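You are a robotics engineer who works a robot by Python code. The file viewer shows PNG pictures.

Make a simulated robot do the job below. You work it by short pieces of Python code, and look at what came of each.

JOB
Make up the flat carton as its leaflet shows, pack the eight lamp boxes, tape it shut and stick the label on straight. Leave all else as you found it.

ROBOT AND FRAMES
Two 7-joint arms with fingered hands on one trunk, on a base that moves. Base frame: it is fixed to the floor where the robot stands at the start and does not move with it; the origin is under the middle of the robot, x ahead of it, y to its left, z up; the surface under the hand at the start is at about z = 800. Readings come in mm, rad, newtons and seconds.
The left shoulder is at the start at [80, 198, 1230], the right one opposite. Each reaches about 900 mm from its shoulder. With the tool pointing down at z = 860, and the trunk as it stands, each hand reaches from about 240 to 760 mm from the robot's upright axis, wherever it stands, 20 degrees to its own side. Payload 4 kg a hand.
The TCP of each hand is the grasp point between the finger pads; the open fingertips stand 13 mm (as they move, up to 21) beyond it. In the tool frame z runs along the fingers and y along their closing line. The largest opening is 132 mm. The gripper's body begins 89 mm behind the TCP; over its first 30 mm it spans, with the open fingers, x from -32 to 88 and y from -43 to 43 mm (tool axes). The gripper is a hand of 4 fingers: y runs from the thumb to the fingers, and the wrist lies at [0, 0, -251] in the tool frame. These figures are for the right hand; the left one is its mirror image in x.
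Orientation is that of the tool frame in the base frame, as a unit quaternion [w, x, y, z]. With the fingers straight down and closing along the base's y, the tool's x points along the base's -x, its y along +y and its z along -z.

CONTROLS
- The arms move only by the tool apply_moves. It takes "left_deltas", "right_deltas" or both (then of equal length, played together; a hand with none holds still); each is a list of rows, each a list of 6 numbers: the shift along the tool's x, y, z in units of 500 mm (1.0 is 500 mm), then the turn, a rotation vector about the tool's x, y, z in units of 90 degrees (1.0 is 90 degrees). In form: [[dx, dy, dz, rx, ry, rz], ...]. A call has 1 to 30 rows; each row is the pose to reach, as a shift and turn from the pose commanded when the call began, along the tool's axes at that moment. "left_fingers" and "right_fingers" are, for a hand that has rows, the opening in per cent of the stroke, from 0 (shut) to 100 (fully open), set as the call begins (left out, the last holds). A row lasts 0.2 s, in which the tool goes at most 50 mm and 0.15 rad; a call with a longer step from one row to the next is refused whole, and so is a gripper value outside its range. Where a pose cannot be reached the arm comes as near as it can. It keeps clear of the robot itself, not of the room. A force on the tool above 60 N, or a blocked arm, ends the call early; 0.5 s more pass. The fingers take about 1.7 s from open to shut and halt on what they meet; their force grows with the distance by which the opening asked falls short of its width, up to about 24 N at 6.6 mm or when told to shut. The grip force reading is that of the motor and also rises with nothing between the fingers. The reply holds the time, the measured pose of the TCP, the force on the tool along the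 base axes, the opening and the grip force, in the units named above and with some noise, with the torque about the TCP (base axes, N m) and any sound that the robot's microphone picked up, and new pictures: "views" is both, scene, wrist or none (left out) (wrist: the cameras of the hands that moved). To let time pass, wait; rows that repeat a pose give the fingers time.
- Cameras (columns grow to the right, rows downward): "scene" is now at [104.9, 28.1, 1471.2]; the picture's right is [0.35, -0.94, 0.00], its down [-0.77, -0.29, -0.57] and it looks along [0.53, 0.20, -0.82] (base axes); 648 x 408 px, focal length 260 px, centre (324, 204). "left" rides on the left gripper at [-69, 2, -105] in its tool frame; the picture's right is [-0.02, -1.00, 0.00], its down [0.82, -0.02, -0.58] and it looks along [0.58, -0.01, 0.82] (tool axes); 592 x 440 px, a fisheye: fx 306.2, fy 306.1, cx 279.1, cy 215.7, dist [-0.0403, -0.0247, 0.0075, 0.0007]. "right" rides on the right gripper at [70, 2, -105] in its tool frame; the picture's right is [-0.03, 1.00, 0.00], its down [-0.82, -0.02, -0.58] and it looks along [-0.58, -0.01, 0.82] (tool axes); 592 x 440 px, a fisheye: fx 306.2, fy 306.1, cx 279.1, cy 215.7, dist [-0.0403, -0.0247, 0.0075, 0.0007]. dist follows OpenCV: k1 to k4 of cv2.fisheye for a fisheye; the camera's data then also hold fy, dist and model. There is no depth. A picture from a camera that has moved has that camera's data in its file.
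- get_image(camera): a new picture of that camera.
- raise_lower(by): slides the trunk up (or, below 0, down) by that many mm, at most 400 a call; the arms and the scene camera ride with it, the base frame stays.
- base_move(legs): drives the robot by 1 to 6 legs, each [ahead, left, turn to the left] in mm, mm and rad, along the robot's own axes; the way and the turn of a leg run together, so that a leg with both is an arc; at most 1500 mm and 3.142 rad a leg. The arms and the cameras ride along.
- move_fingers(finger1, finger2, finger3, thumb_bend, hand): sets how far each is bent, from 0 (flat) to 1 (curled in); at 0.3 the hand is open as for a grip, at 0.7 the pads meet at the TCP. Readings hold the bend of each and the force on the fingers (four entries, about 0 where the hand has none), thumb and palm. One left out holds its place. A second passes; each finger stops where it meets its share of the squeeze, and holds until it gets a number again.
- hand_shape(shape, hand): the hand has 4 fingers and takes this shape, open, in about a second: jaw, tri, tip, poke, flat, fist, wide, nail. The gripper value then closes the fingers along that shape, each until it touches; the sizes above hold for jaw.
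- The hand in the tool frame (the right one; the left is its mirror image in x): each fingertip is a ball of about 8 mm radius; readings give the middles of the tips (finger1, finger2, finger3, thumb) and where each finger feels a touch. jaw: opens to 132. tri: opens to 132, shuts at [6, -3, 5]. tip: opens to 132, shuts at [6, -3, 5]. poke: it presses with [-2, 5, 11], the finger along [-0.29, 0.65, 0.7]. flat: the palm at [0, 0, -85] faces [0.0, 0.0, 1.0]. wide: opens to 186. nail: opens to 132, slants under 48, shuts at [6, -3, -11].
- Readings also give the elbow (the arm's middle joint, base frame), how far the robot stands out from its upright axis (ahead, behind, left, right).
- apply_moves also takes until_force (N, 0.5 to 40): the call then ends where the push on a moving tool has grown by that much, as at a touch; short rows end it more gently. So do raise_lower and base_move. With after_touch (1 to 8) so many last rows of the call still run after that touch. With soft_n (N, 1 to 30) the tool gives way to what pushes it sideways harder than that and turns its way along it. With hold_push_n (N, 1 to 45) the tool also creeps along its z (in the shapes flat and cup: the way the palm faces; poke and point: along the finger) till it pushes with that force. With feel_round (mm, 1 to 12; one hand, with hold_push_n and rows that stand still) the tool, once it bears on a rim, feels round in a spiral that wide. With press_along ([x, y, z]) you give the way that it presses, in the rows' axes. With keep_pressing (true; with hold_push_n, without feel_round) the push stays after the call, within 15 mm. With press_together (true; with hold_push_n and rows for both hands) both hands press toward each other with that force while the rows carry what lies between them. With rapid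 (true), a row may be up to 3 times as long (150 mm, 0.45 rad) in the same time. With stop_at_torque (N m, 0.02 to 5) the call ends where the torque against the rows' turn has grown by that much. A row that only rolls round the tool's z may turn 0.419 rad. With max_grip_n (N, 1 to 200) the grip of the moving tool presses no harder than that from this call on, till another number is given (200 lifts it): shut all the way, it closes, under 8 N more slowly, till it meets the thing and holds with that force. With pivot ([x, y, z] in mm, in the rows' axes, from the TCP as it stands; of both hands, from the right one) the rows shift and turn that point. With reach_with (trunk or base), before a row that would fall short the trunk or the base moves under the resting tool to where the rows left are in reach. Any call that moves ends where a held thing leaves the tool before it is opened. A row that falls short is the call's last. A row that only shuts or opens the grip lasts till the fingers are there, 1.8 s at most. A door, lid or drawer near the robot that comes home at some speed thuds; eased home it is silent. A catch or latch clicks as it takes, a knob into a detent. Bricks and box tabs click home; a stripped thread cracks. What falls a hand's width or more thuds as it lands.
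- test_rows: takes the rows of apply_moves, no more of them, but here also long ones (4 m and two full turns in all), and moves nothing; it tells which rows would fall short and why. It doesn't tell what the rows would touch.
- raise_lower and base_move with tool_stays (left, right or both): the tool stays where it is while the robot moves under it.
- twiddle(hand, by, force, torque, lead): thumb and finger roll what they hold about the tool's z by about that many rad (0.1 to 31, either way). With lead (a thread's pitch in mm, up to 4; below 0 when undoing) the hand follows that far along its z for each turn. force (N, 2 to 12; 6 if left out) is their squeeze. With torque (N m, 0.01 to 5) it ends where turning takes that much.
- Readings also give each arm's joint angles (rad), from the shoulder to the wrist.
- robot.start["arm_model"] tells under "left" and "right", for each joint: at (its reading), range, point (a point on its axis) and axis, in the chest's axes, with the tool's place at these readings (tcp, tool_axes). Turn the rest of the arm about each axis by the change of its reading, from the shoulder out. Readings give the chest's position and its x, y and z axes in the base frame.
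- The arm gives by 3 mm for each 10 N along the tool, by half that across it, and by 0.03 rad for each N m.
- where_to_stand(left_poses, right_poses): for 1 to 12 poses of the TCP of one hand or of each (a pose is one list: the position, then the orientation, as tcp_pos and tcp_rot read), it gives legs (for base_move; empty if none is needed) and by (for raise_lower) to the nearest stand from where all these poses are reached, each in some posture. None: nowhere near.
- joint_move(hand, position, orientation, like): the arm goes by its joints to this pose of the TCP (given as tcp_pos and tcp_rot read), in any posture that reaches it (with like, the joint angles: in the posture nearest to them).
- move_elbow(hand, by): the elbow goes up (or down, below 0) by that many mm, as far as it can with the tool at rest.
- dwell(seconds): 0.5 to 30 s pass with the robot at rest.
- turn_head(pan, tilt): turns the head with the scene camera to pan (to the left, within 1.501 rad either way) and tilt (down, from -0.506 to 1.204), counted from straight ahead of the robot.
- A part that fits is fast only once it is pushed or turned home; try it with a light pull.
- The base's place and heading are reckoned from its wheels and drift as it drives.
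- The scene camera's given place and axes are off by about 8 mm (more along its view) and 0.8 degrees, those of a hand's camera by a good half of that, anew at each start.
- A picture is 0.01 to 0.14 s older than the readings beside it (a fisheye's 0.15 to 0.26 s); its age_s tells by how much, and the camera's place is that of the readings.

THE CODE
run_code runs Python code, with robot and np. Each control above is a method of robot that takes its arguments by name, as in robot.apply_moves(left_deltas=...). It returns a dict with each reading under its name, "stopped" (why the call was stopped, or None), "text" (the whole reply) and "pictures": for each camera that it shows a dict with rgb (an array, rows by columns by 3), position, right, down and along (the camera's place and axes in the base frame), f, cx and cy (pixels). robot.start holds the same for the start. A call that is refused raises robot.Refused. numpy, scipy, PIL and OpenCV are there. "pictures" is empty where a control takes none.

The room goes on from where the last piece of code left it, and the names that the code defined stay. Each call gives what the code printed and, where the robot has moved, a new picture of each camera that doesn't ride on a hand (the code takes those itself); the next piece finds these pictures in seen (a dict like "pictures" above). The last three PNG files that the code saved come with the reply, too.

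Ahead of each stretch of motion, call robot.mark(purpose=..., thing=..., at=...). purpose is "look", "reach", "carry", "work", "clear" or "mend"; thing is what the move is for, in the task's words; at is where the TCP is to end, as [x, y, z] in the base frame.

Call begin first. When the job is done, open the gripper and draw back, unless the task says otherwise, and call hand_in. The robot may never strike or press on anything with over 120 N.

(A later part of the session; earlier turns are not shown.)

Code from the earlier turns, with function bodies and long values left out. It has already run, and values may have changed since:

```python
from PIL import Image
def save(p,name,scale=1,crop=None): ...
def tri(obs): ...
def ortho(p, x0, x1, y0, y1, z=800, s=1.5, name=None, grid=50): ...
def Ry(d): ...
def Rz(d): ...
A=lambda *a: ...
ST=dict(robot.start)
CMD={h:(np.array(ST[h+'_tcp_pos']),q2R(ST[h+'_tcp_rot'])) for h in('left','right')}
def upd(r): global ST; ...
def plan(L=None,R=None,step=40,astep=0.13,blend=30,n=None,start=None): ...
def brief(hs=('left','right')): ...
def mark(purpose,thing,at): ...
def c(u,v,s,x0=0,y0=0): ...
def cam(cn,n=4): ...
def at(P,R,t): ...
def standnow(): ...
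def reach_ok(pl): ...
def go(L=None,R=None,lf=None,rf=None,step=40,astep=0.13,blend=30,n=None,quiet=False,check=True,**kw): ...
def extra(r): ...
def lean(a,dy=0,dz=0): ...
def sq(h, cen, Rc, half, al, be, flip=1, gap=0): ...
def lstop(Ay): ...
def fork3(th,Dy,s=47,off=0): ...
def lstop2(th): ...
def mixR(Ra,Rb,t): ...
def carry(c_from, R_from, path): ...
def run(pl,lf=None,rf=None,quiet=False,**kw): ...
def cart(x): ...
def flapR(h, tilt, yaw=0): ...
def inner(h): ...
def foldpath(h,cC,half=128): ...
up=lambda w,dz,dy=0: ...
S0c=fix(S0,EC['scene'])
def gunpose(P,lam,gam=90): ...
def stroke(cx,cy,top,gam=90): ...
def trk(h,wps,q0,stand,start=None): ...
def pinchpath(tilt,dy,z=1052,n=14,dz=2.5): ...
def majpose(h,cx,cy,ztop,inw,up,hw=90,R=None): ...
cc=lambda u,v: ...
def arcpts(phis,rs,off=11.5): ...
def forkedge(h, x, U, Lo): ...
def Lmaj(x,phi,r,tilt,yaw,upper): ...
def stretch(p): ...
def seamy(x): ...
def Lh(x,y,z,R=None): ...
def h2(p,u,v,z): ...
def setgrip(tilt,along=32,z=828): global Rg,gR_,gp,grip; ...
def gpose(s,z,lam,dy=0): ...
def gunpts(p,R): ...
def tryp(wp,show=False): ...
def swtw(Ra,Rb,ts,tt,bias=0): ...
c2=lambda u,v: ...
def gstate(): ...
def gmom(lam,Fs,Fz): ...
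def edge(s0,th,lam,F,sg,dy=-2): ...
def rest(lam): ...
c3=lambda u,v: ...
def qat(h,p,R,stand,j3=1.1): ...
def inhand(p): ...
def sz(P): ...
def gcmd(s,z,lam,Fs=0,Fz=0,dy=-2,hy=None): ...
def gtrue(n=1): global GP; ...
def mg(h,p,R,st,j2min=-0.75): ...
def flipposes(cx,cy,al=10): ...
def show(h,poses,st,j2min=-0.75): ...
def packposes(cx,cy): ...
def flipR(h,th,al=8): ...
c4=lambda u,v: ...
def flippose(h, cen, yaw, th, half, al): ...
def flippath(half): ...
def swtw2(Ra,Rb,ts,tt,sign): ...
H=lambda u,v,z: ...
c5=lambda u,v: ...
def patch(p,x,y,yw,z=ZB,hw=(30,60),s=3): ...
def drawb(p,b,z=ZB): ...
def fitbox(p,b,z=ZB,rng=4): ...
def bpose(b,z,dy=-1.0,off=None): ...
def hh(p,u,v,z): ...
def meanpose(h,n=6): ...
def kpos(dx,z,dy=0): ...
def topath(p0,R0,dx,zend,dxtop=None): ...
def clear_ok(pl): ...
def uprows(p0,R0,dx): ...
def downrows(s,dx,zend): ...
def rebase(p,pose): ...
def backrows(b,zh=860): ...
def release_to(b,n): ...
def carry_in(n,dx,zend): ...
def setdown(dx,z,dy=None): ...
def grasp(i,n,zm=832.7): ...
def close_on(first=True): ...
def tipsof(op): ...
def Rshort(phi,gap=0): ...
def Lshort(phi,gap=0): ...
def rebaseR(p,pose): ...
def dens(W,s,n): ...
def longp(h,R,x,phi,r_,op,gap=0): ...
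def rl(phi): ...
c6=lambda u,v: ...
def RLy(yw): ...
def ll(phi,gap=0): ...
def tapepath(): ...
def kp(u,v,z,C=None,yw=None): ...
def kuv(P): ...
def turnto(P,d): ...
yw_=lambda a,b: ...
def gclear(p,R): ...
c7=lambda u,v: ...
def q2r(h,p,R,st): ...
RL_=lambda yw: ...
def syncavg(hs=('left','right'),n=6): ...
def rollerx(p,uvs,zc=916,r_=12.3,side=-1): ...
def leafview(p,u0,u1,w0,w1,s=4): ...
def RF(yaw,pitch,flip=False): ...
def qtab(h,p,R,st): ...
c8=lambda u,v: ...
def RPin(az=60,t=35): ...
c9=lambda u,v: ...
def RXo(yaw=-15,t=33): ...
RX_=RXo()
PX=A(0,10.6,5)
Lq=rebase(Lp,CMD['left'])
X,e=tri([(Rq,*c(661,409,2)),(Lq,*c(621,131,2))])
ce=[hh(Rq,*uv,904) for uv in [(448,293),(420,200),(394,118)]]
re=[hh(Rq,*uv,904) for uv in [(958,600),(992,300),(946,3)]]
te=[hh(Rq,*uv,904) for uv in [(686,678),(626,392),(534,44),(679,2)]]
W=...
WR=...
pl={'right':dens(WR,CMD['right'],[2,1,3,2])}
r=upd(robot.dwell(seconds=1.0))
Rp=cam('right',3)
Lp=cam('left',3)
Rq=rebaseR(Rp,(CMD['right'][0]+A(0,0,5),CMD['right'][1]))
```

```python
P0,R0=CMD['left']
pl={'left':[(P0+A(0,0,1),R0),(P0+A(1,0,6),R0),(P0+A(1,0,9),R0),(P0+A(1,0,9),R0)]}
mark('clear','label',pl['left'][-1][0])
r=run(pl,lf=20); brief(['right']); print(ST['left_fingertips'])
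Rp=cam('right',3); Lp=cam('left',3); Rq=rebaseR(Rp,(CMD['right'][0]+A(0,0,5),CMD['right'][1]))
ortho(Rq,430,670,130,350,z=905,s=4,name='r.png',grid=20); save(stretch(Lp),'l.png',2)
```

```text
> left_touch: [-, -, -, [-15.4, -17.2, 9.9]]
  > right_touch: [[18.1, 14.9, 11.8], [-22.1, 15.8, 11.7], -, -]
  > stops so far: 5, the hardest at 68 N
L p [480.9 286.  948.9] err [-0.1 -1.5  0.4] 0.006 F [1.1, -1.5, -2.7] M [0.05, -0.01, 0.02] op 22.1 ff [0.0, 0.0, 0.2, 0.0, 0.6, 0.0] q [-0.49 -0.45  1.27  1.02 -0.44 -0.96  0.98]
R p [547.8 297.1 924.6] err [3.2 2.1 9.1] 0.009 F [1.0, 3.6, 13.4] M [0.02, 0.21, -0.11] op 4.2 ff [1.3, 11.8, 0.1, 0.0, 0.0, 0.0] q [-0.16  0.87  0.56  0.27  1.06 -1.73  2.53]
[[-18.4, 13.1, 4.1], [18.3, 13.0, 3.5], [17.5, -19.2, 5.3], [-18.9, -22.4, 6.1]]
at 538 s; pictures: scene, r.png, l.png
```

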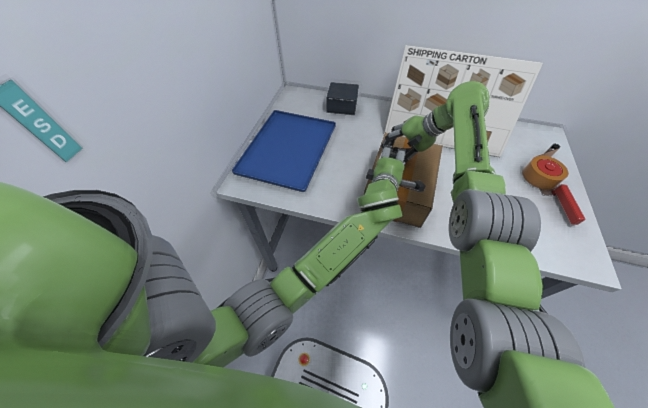

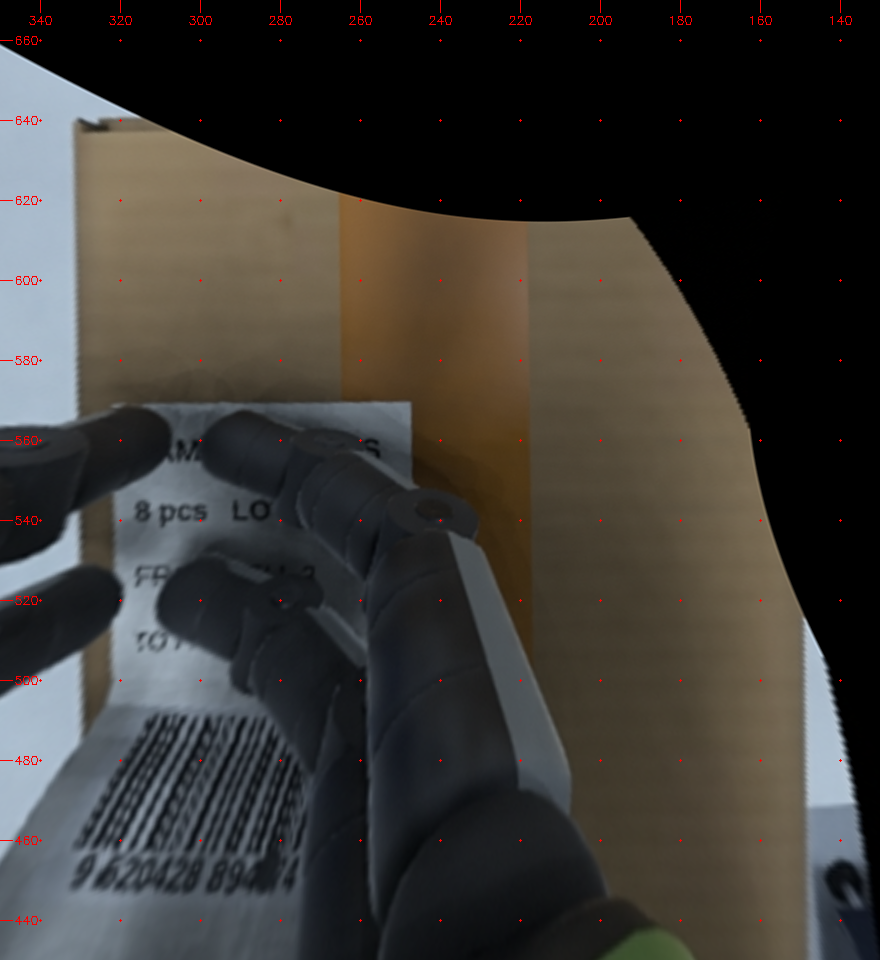

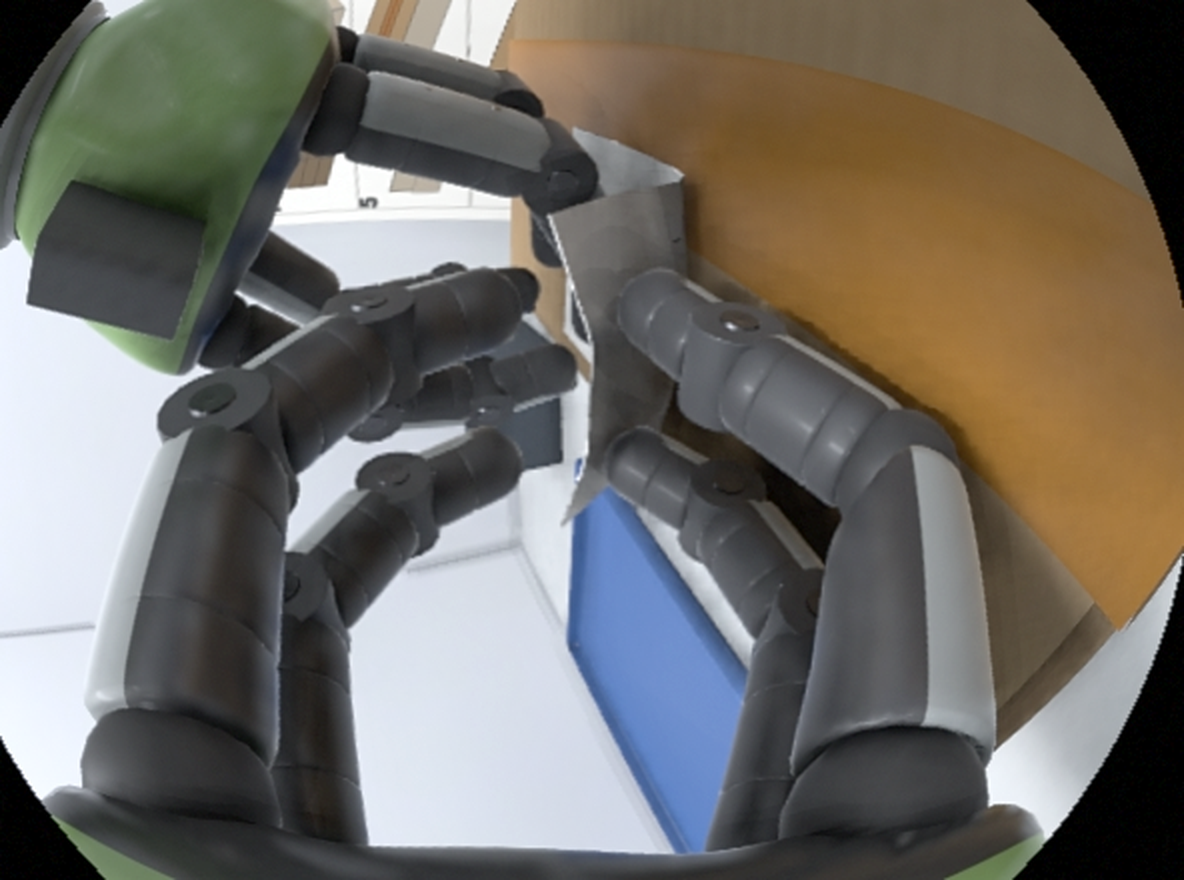

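```python
LT=A(0,-21,5.5); print(CMD['left'][0]+CMD['left'][1]@LT)
def lt(x,z,p,y=287.4): 
    R=RF(2.0,p); return (at(A(x,y,z),R,LT),R)
W=[lt(469,922.5,30),lt(459,919.5,38)]
pl={'left':dens(W,CMD['left'],[3,3])}
mark('clear','label',W[-1][0])
if reach_ok(pl): r=run(pl)
brief(['right'])
Rp=cam('right',3); Lp=cam('left',3); Rq=rebaseR(Rp,(CMD['right'][0]+A(0,0,5),CMD['right'][1]))
ortho(Rq,430,670,130,350,z=905,s=4,name='r.png',grid=20); save(stretch(Lp),'l.png',2)
```

```text
[478.61042196 287.4165541  926.92378732]
  > right_touch: [[18.0, 15.2, 12.2], [-20.3, 16.2, 11.2], -, -]
  > stops so far: 5, the hardest at 68 N
L p [467.8 287.4 940.9] err [ 0.2 -0.3  1.5] 0.003 F [0.8, 0.6, 0.8] M [0.0, -0.04, 0.02] op 26.4 ff [0.0, 0.1, 0.0, 0.1, 0.1, 0.0] q [-0.46 -0.38  1.43  0.88 -0.05 -1.32  0.88]
R p [547.6 297.2 924.6] err [3.  2.2 9.1] 0.011 F [0.2, 2.5, 13.3] M [0.05, 0.19, -0.1] op 4.8 ff [1.3, 11.7, 0.1, 0.0, 0.1, 0.0] q [-0.16  0.87  0.55  0.27  1.06 -1.73  2.53]
at 540 s; pictures: scene, r.png, l.png
```

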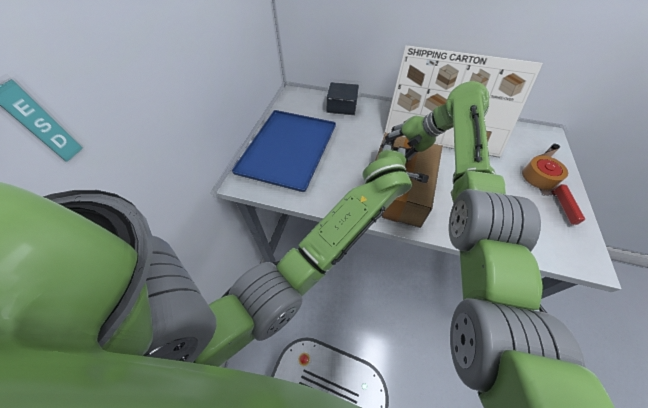

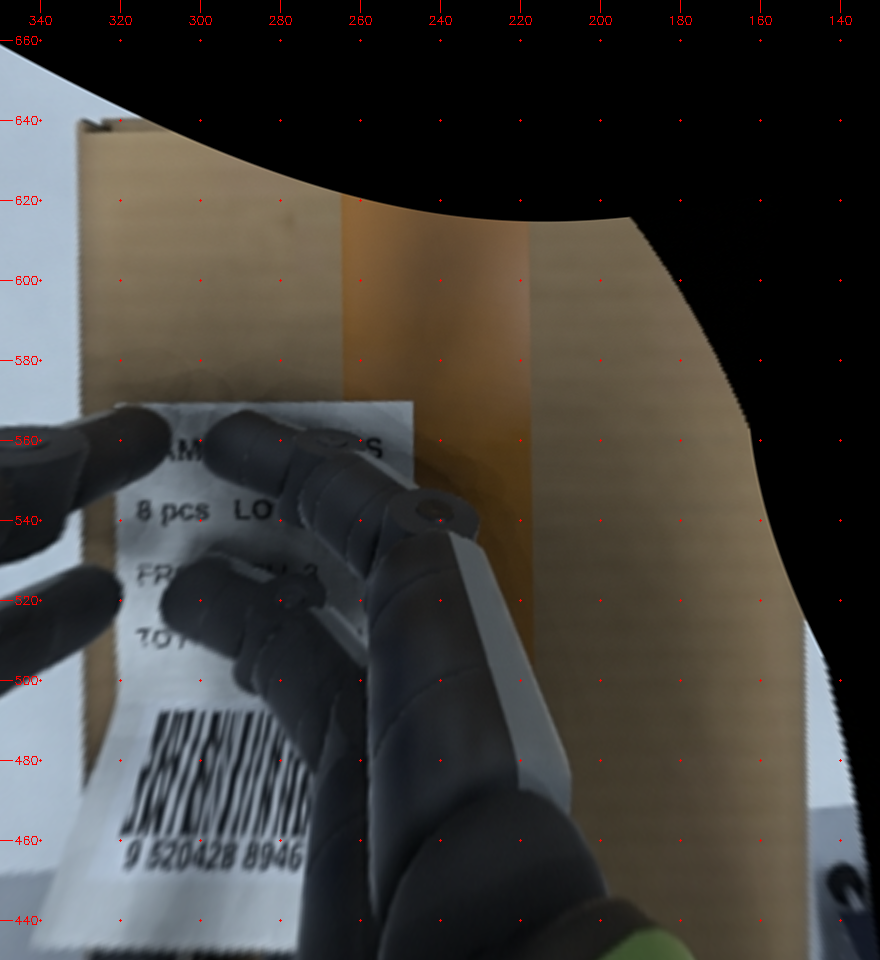

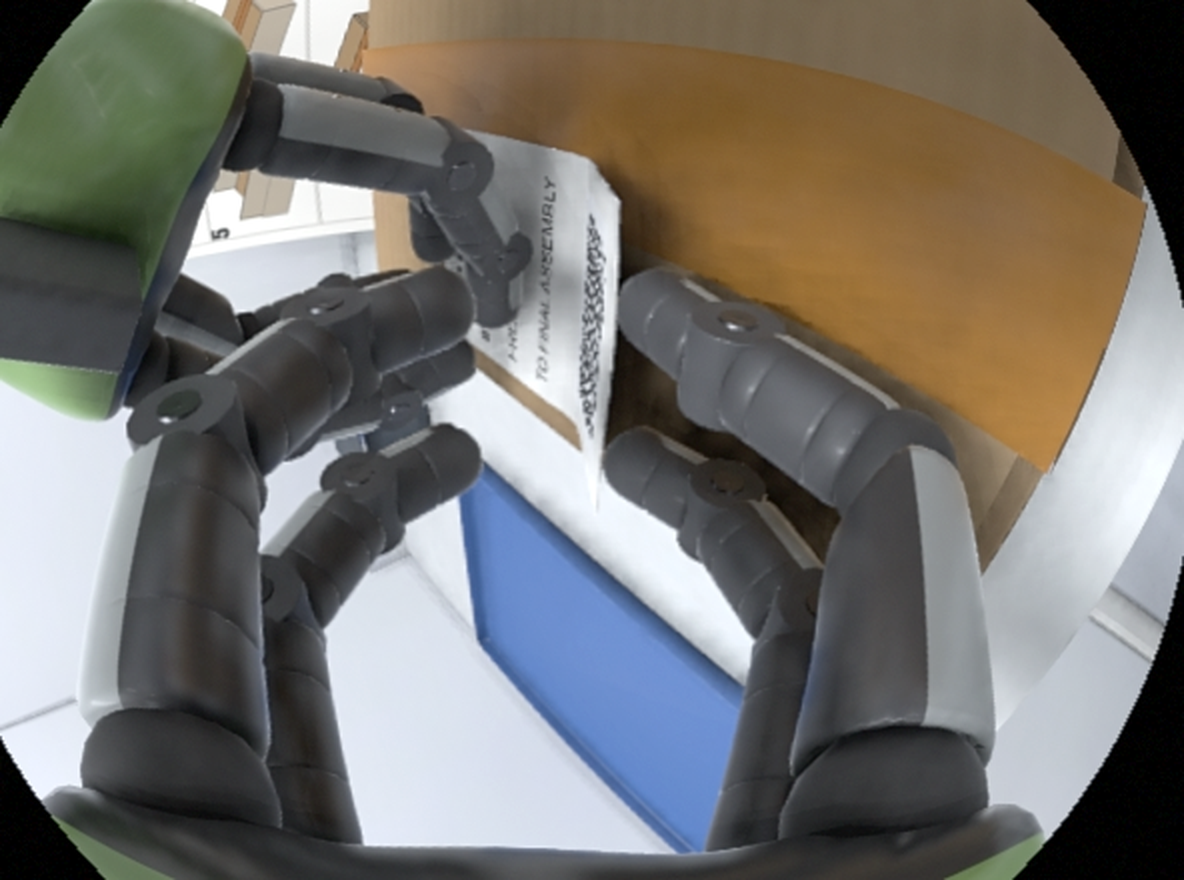

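```python
W=[lt(438,921.5,38),(A(438,305,975),RF(6,38)),(A(470,400,990),RF(22,38)),(A(520,510,990),RF(25,38))]
pl=plan(L=W,step=30,blend=14)
mark('clear','label',W[-1][0])
if reach_ok(pl): r=run(pl)
brief(['right'])
Rp=cam('right',3); Rq=rebaseR(Rp,(CMD['right'][0]+A(0,0,5),CMD['right'][1])); S=cam('scene',6)
ortho(Rq,400,670,130,350,z=905,s=4,name='r.png',grid=20); save(S,'s.png',10,(350,120,450,220))
```

```text
> right_touch: [[18.0, 14.8, 11.9], [-20.2, 15.0, 11.7], -, -]
  > stops so far: 5, the hardest at 68 N
L p [519.1 508.4 990. ] err [-0.9 -1.6  0. ] 0.004 F [0.1, 0.0, -0.1] M [0.02, -0.01, -0.01] op 26.4 ff [0.0, 0.0, 0.0, 0.1, 0.1, 0.0] q [-0.08 -0.18  1.42  0.8   0.   -1.46  0.9 ]
R p [547.6 297.  924.2] err [3.  2.  8.7] 0.008 F [1.4, 2.6, 11.5] M [0.03, 0.19, -0.04] op 5.2 ff [1.3, 10.5, 0.0, 0.1, 0.0, 0.1] q [-0.16  0.87  0.57  0.25  1.06 -1.73  2.53]
at 543 s; pictures: scene, r.png, s.png
```

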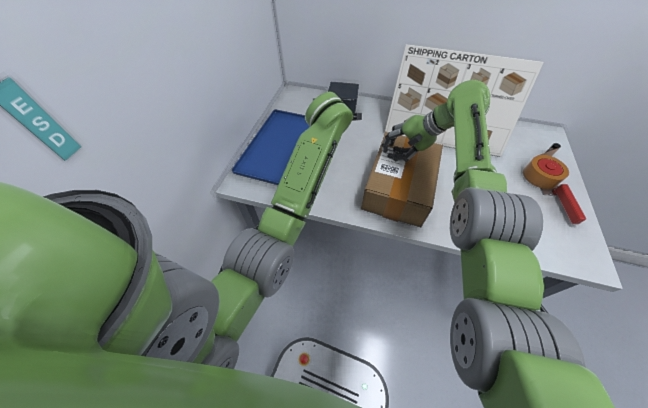

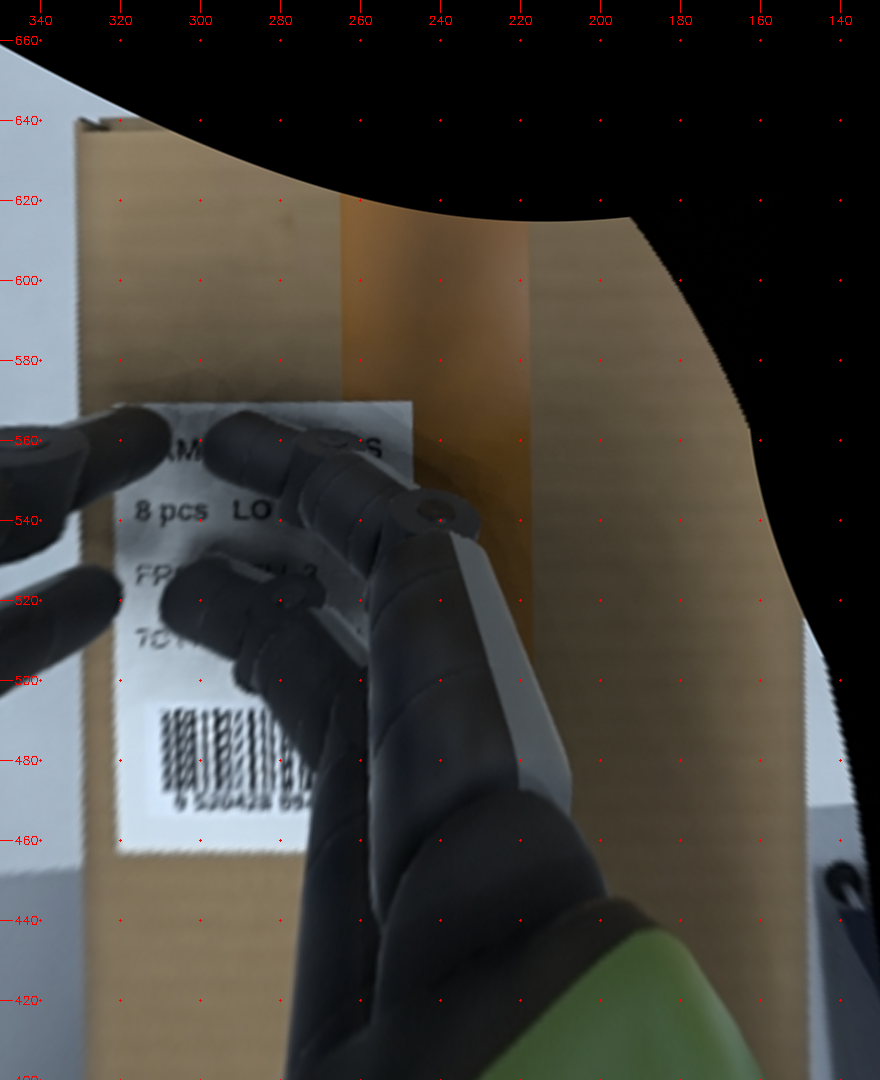

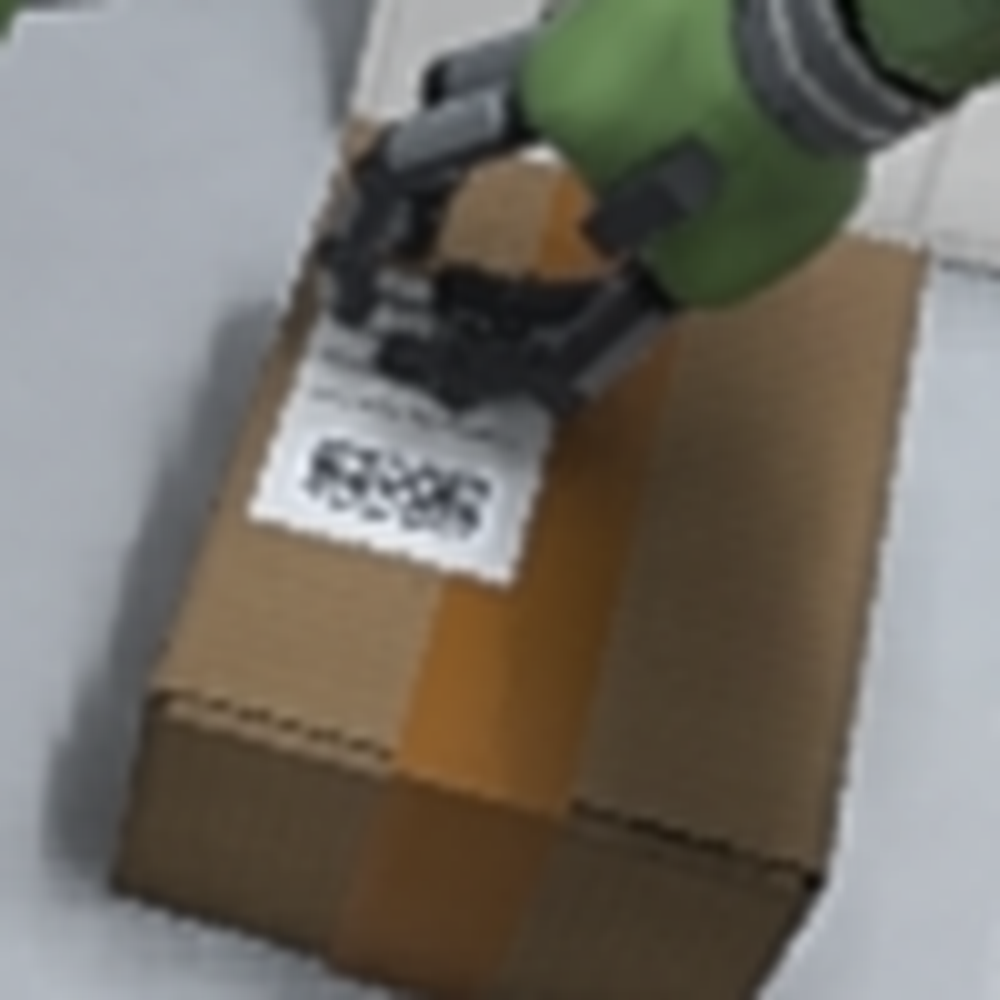

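```python
NT=A(-18,10.6,5); print(CMD['right'][0]+CMD['right'][1]@NT)
RW=Rz(-15)@Ry(-12)@RXo(0,30); print(RW.round(2))
def wp(x,y,z=908.3,R=None): 
    R=RW if R is None else R
    return (at(A(x,y,z),R,NT),R)
print([qtab('right',*wp(*w),standnow()) is not None for w in [(468,288),(468,312),(564,312),(564,264)]], qtab('right',*wp(564,312),standnow()))
W=[wp(497,290,907.8,mixR(CMD['right'][1],RW,.6)),wp(468,288)]
mark('work','label (rub it on)',W[-1][0])
r=go(R=W,step=10,blend=5)
Rp=cam('right',3); Rq=rebaseR(Rp,(CMD['right'][0]+A(0,0,5),CMD['right'][1])); S=cam('scene',6)
ortho(Rq,400,670,130,350,z=905,s=4,name='r.png',grid=20)
```

```text
[525.61333513 293.65874281 905.5       ]
[[ 0.94 -0.12  0.3 ]
 [-0.25 -0.86  0.44]
 [ 0.21 -0.49 -0.85]]
[True, True, True, True] [[-0.23  0.93  0.59  0.12  0.8  -1.44  2.37]
 [-0.23  0.9   0.49  0.3   0.82 -1.53  2.43]
 [-0.23  0.96  0.19  0.66  0.87 -1.66  2.52]
 [-0.23  1.2  -0.34  0.99  0.89 -1.71  2.56]]
  > right_touch: [-, [-23.3, 13.7, 13.1], -, -]
  > stops so far: 5, the hardest at 68 N
R p [486.5 290.5 928.1] err [1.7 0.1 6.6] 0.012 F [2.9, -0.6, 9.6] M [0.0, 0.12, 0.02] op 4.4 ff [0.0, 9.9, 0.0, 0.1, 0.0, 0.0] q [-0.23  0.24  1.13  0.57  0.93 -1.8   2.62]
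at 545 s; pictures: scene, r.png
```

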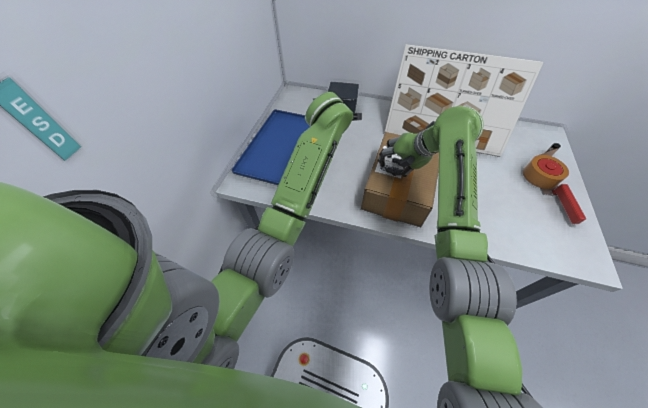

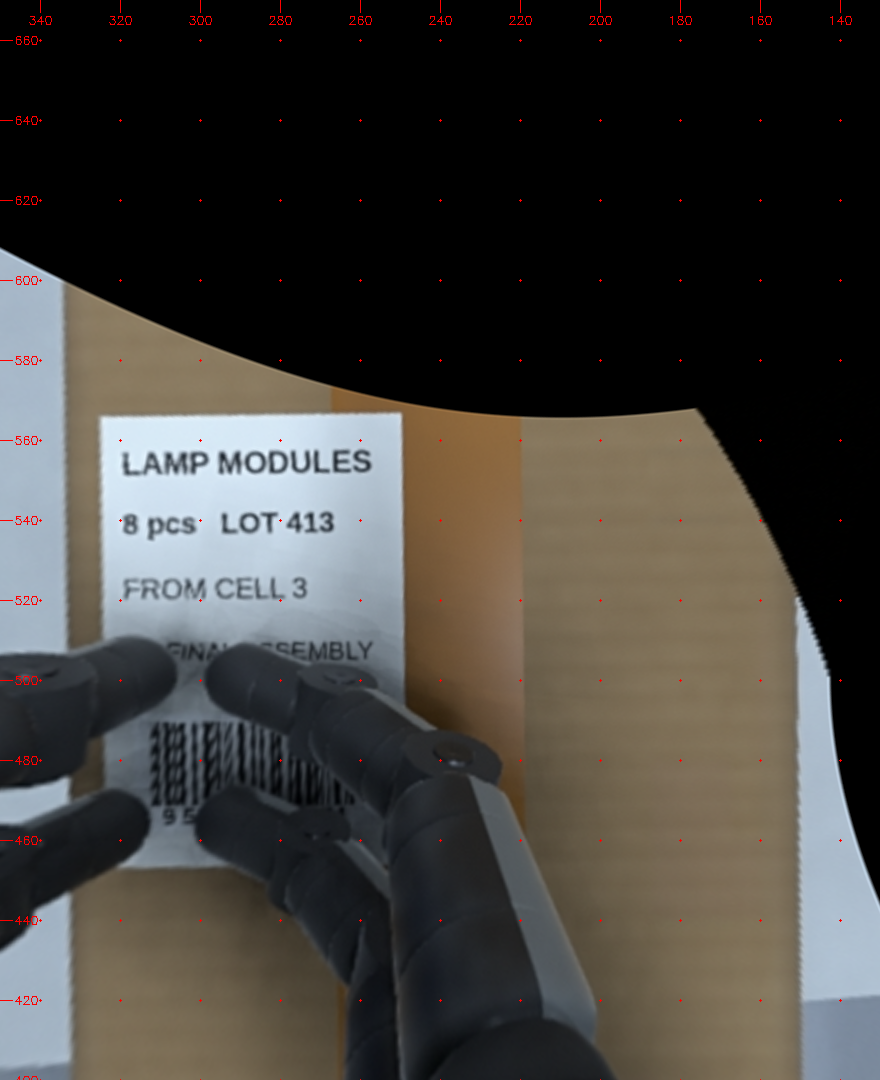

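```python
W=[wp(467,313),wp(562,313.5),wp(562,263),wp(465,262)]
pl={'right':dens(W,CMD['right'],[2,7,4,7])}
mark('work','label (rub it on)',W[-1][0])
if reach_ok(pl): r=run(pl)
Rp=cam('right',3); Rq=rebaseR(Rp,(CMD['right'][0]+A(0,0,5),CMD['right'][1]))
ortho(Rq,400,670,130,350,z=905,s=4,name='r.png',grid=20)
```

```text
> right_touch: [-, [-23.3, 16.8, 10.3], -, -]
  > stops so far: 5, the hardest at 68 N
R p [485.1 264.9 927.4] err [3.3 0.5 5.9] 0.010 F [2.3, -0.3, 8.6] M [-0.02, 0.07, 0.0] op 4.9 ff [0.0, 7.6, 0.1, 0.0, 0.1, 0.1] q [-0.18  0.19  1.18  0.56  0.96 -1.82  2.59]
at 549 s; pictures: scene, r.png
```

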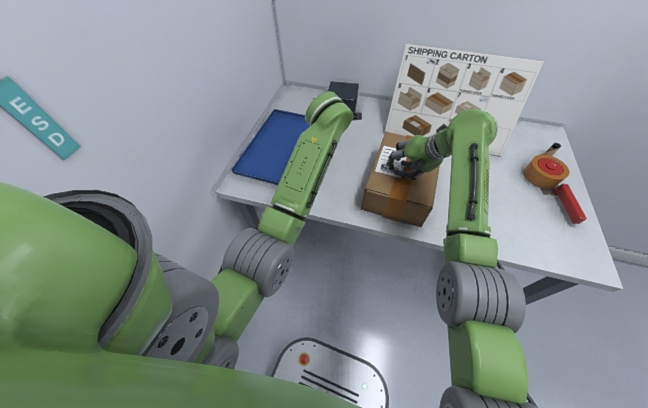

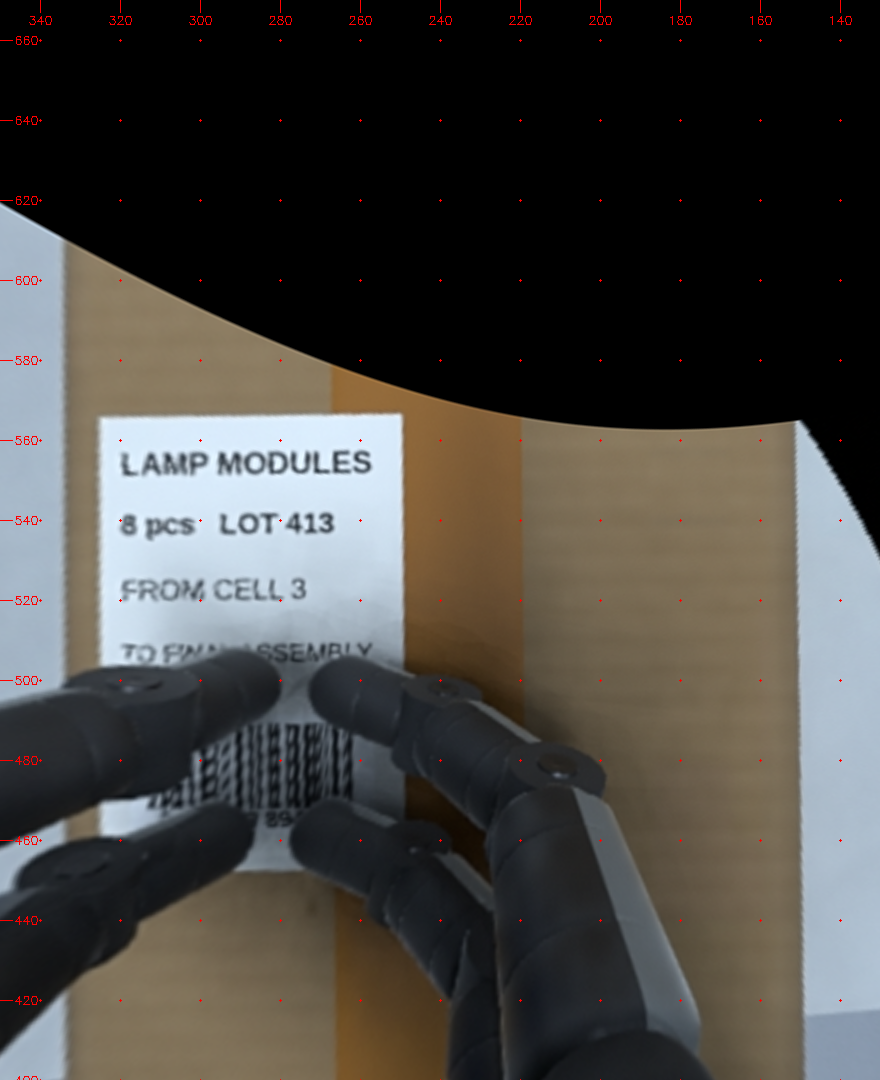

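```python
P0,R0=CMD['right']
mark('clear','carton',A(480,20,1030))
r=go(R=[(P0+A(0,-2,28),R0),(A(500,180,1005),R0)],step=25,blend=18)
Rp=cam('right',4); RF1=Rp
ortho(Rp,360,670,130,360,z=905,s=3.5,name='r.png',grid=0); save(Rp,'l.png',2)
```

```text
> stops so far: 5, the hardest at 68 N
R p [ 501.   177.5 1005.7] err [ 1.  -2.5  0.7] 0.006 F [0.6, -0.8, -0.4] M [0.01, 0.0, 0.0] op 4.8 ff [0.0, 0.1, 0.1, 0.0, 0.0, 0.0] q [-0.01  0.34  1.29  0.41  1.15 -2.06  2.61]
at 551 s; pictures: scene, r.png, l.png
```

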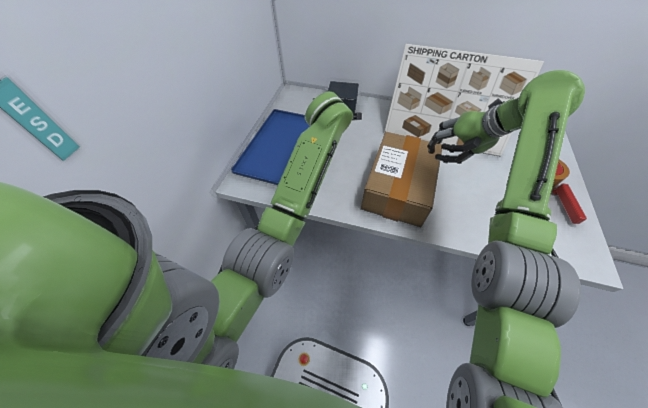

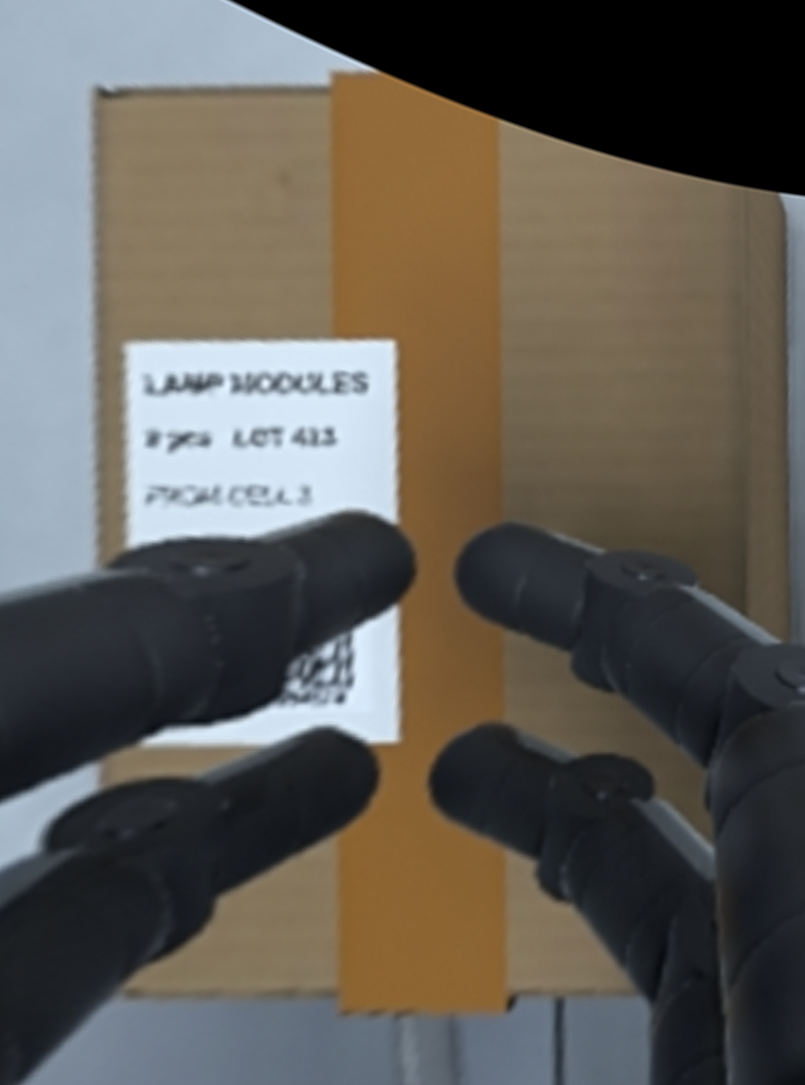

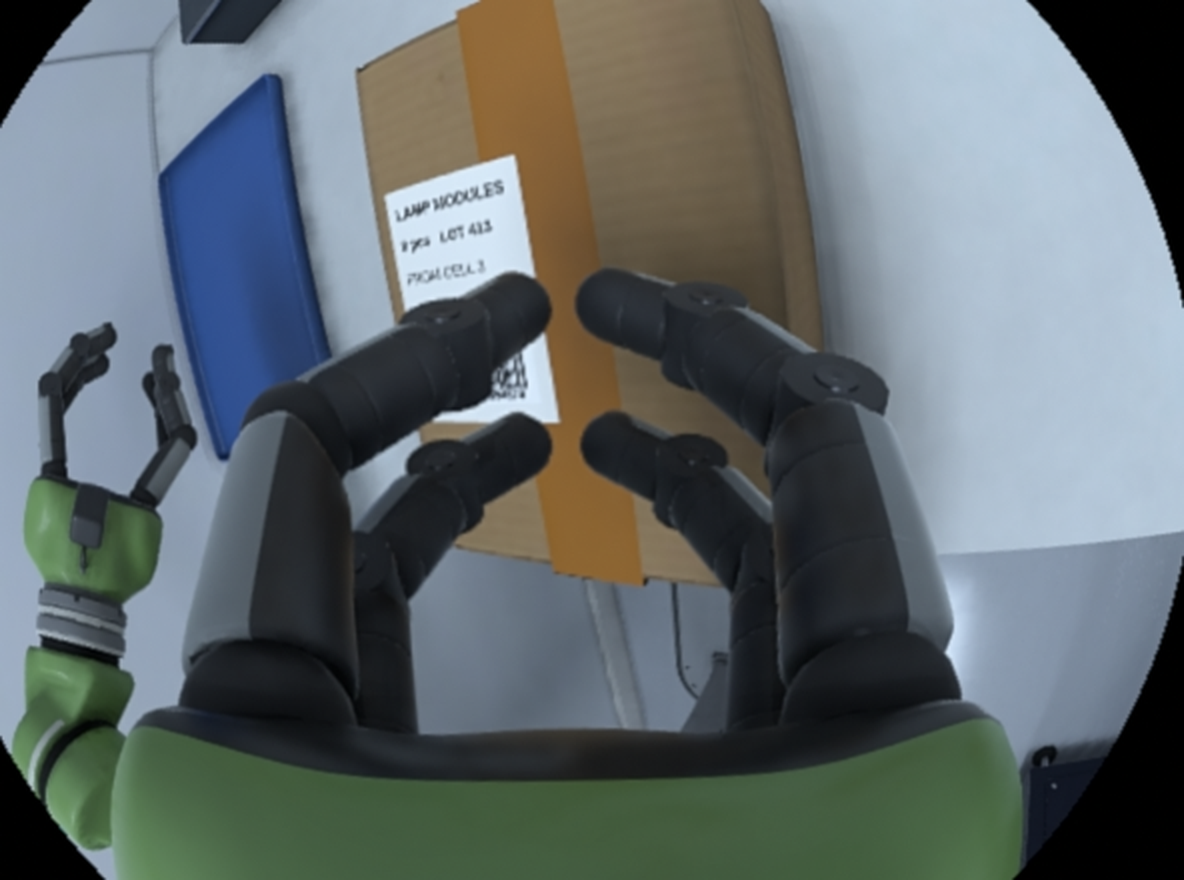

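```python
P0,R0=CMD['right']; PL,RL0=CMD['left']
WR=[(A(455,20,1035),R0)]; WL=[(A(505,545,1020),RL0)]
mark('clear','carton',WR[-1][0])
r=go(L=WL,R=WR,lf=100,rf=100,step=22)
S=cam('scene',8); Rp=cam('right',4); Lp=cam('left',3)
save(S,'s.png',3,(200,30,648,310)); save(Rp,'r.png',2)
o0=ortho(S0c,330,1000,-350,850,z=812,s=0.9,grid=0); o1=ortho(S,330,1000,-350,850,z=812,s=0.9,grid=0)
Image.fromarray(np.vstack([o0,o1])).save('l.png')
```

```text
> stops so far: 5, the hardest at 68 N
L p [ 503.9  544.1 1021.1] err [-1.1 -0.9  1.1] 0.003 F [0.5, 0.1, 0.7] M [0.01, -0.04, 0.01] op 130.3 ff [0.1, 0.1, 0.0, 0.0, 0.1, 0.0] q [ 0.   -0.22  1.51  0.83  0.09 -1.52  0.83]
R p [ 455.4   17.6 1031.6] err [ 0.4 -2.4 -3.4] 0.003 F [0.1, 0.2, 0.0] M [0.02, 0.0, 0.01] op 130.8 ff [0.1, 0.0, 0.0, 0.1, 0.0, 0.0] q [ 0.32  0.28  1.5   0.28  1.42 -2.32  2.52]
at 554 s; pictures: scene, s.png, r.png, l.png
```

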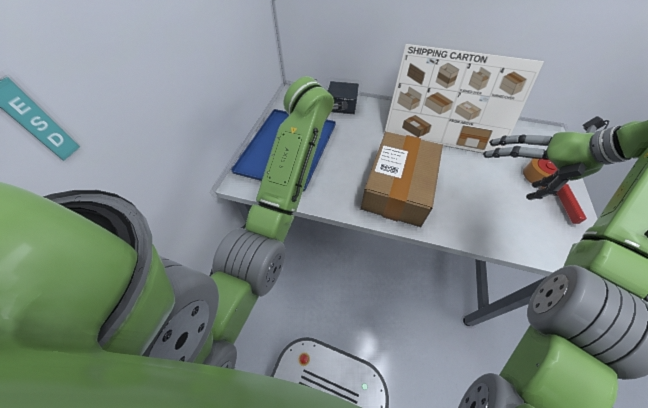

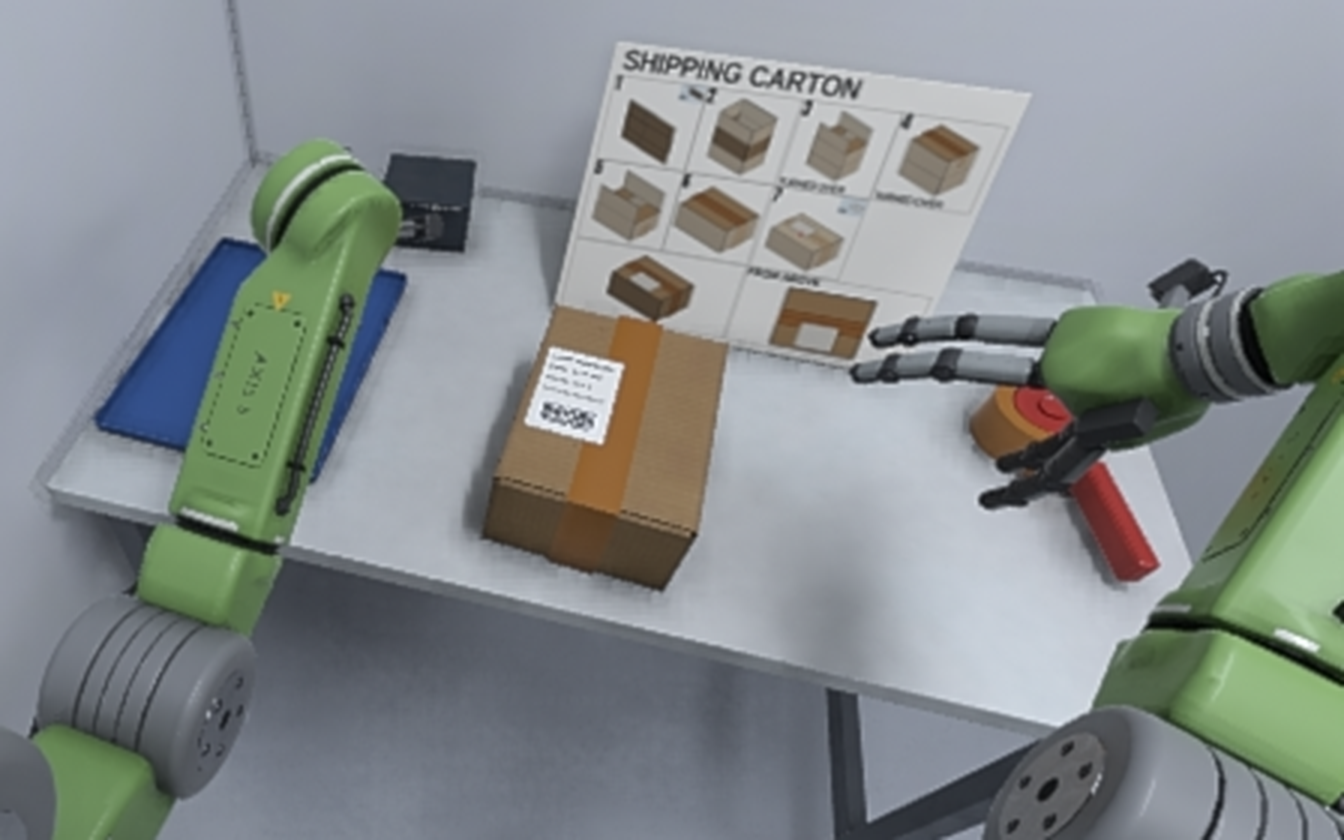

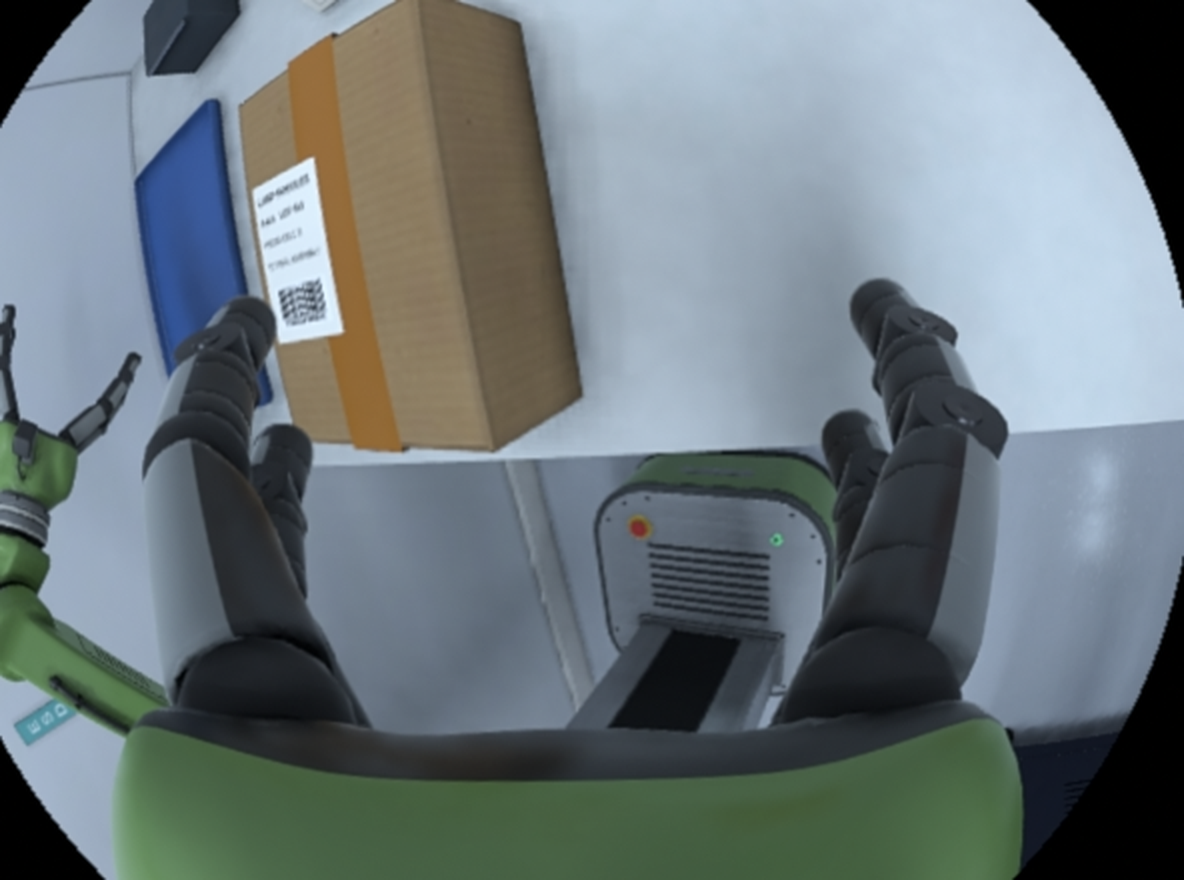

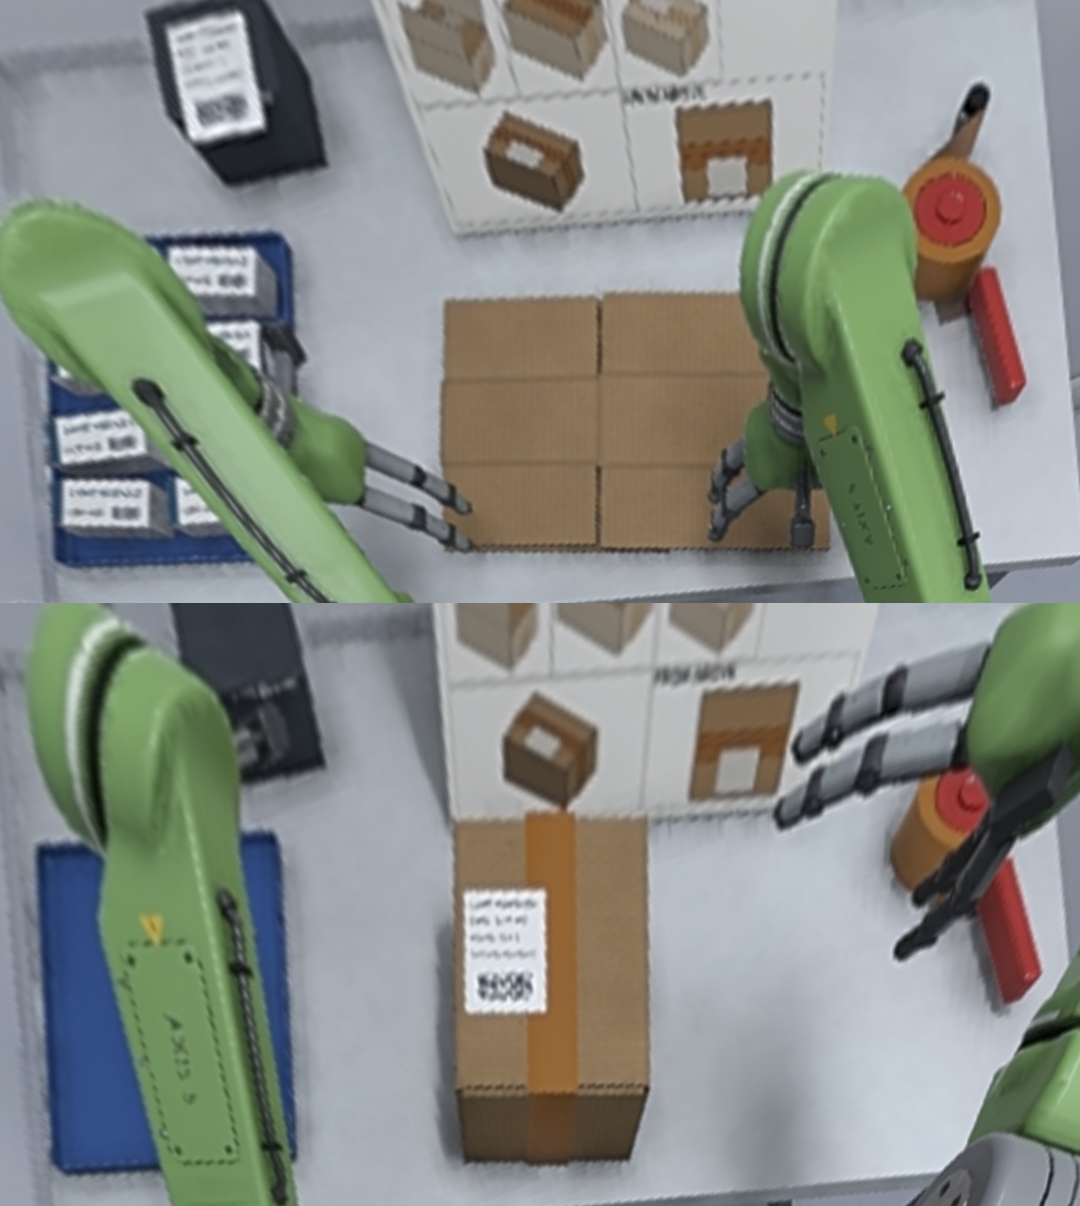

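Request:
hand_in()

```text
Handed in.
```

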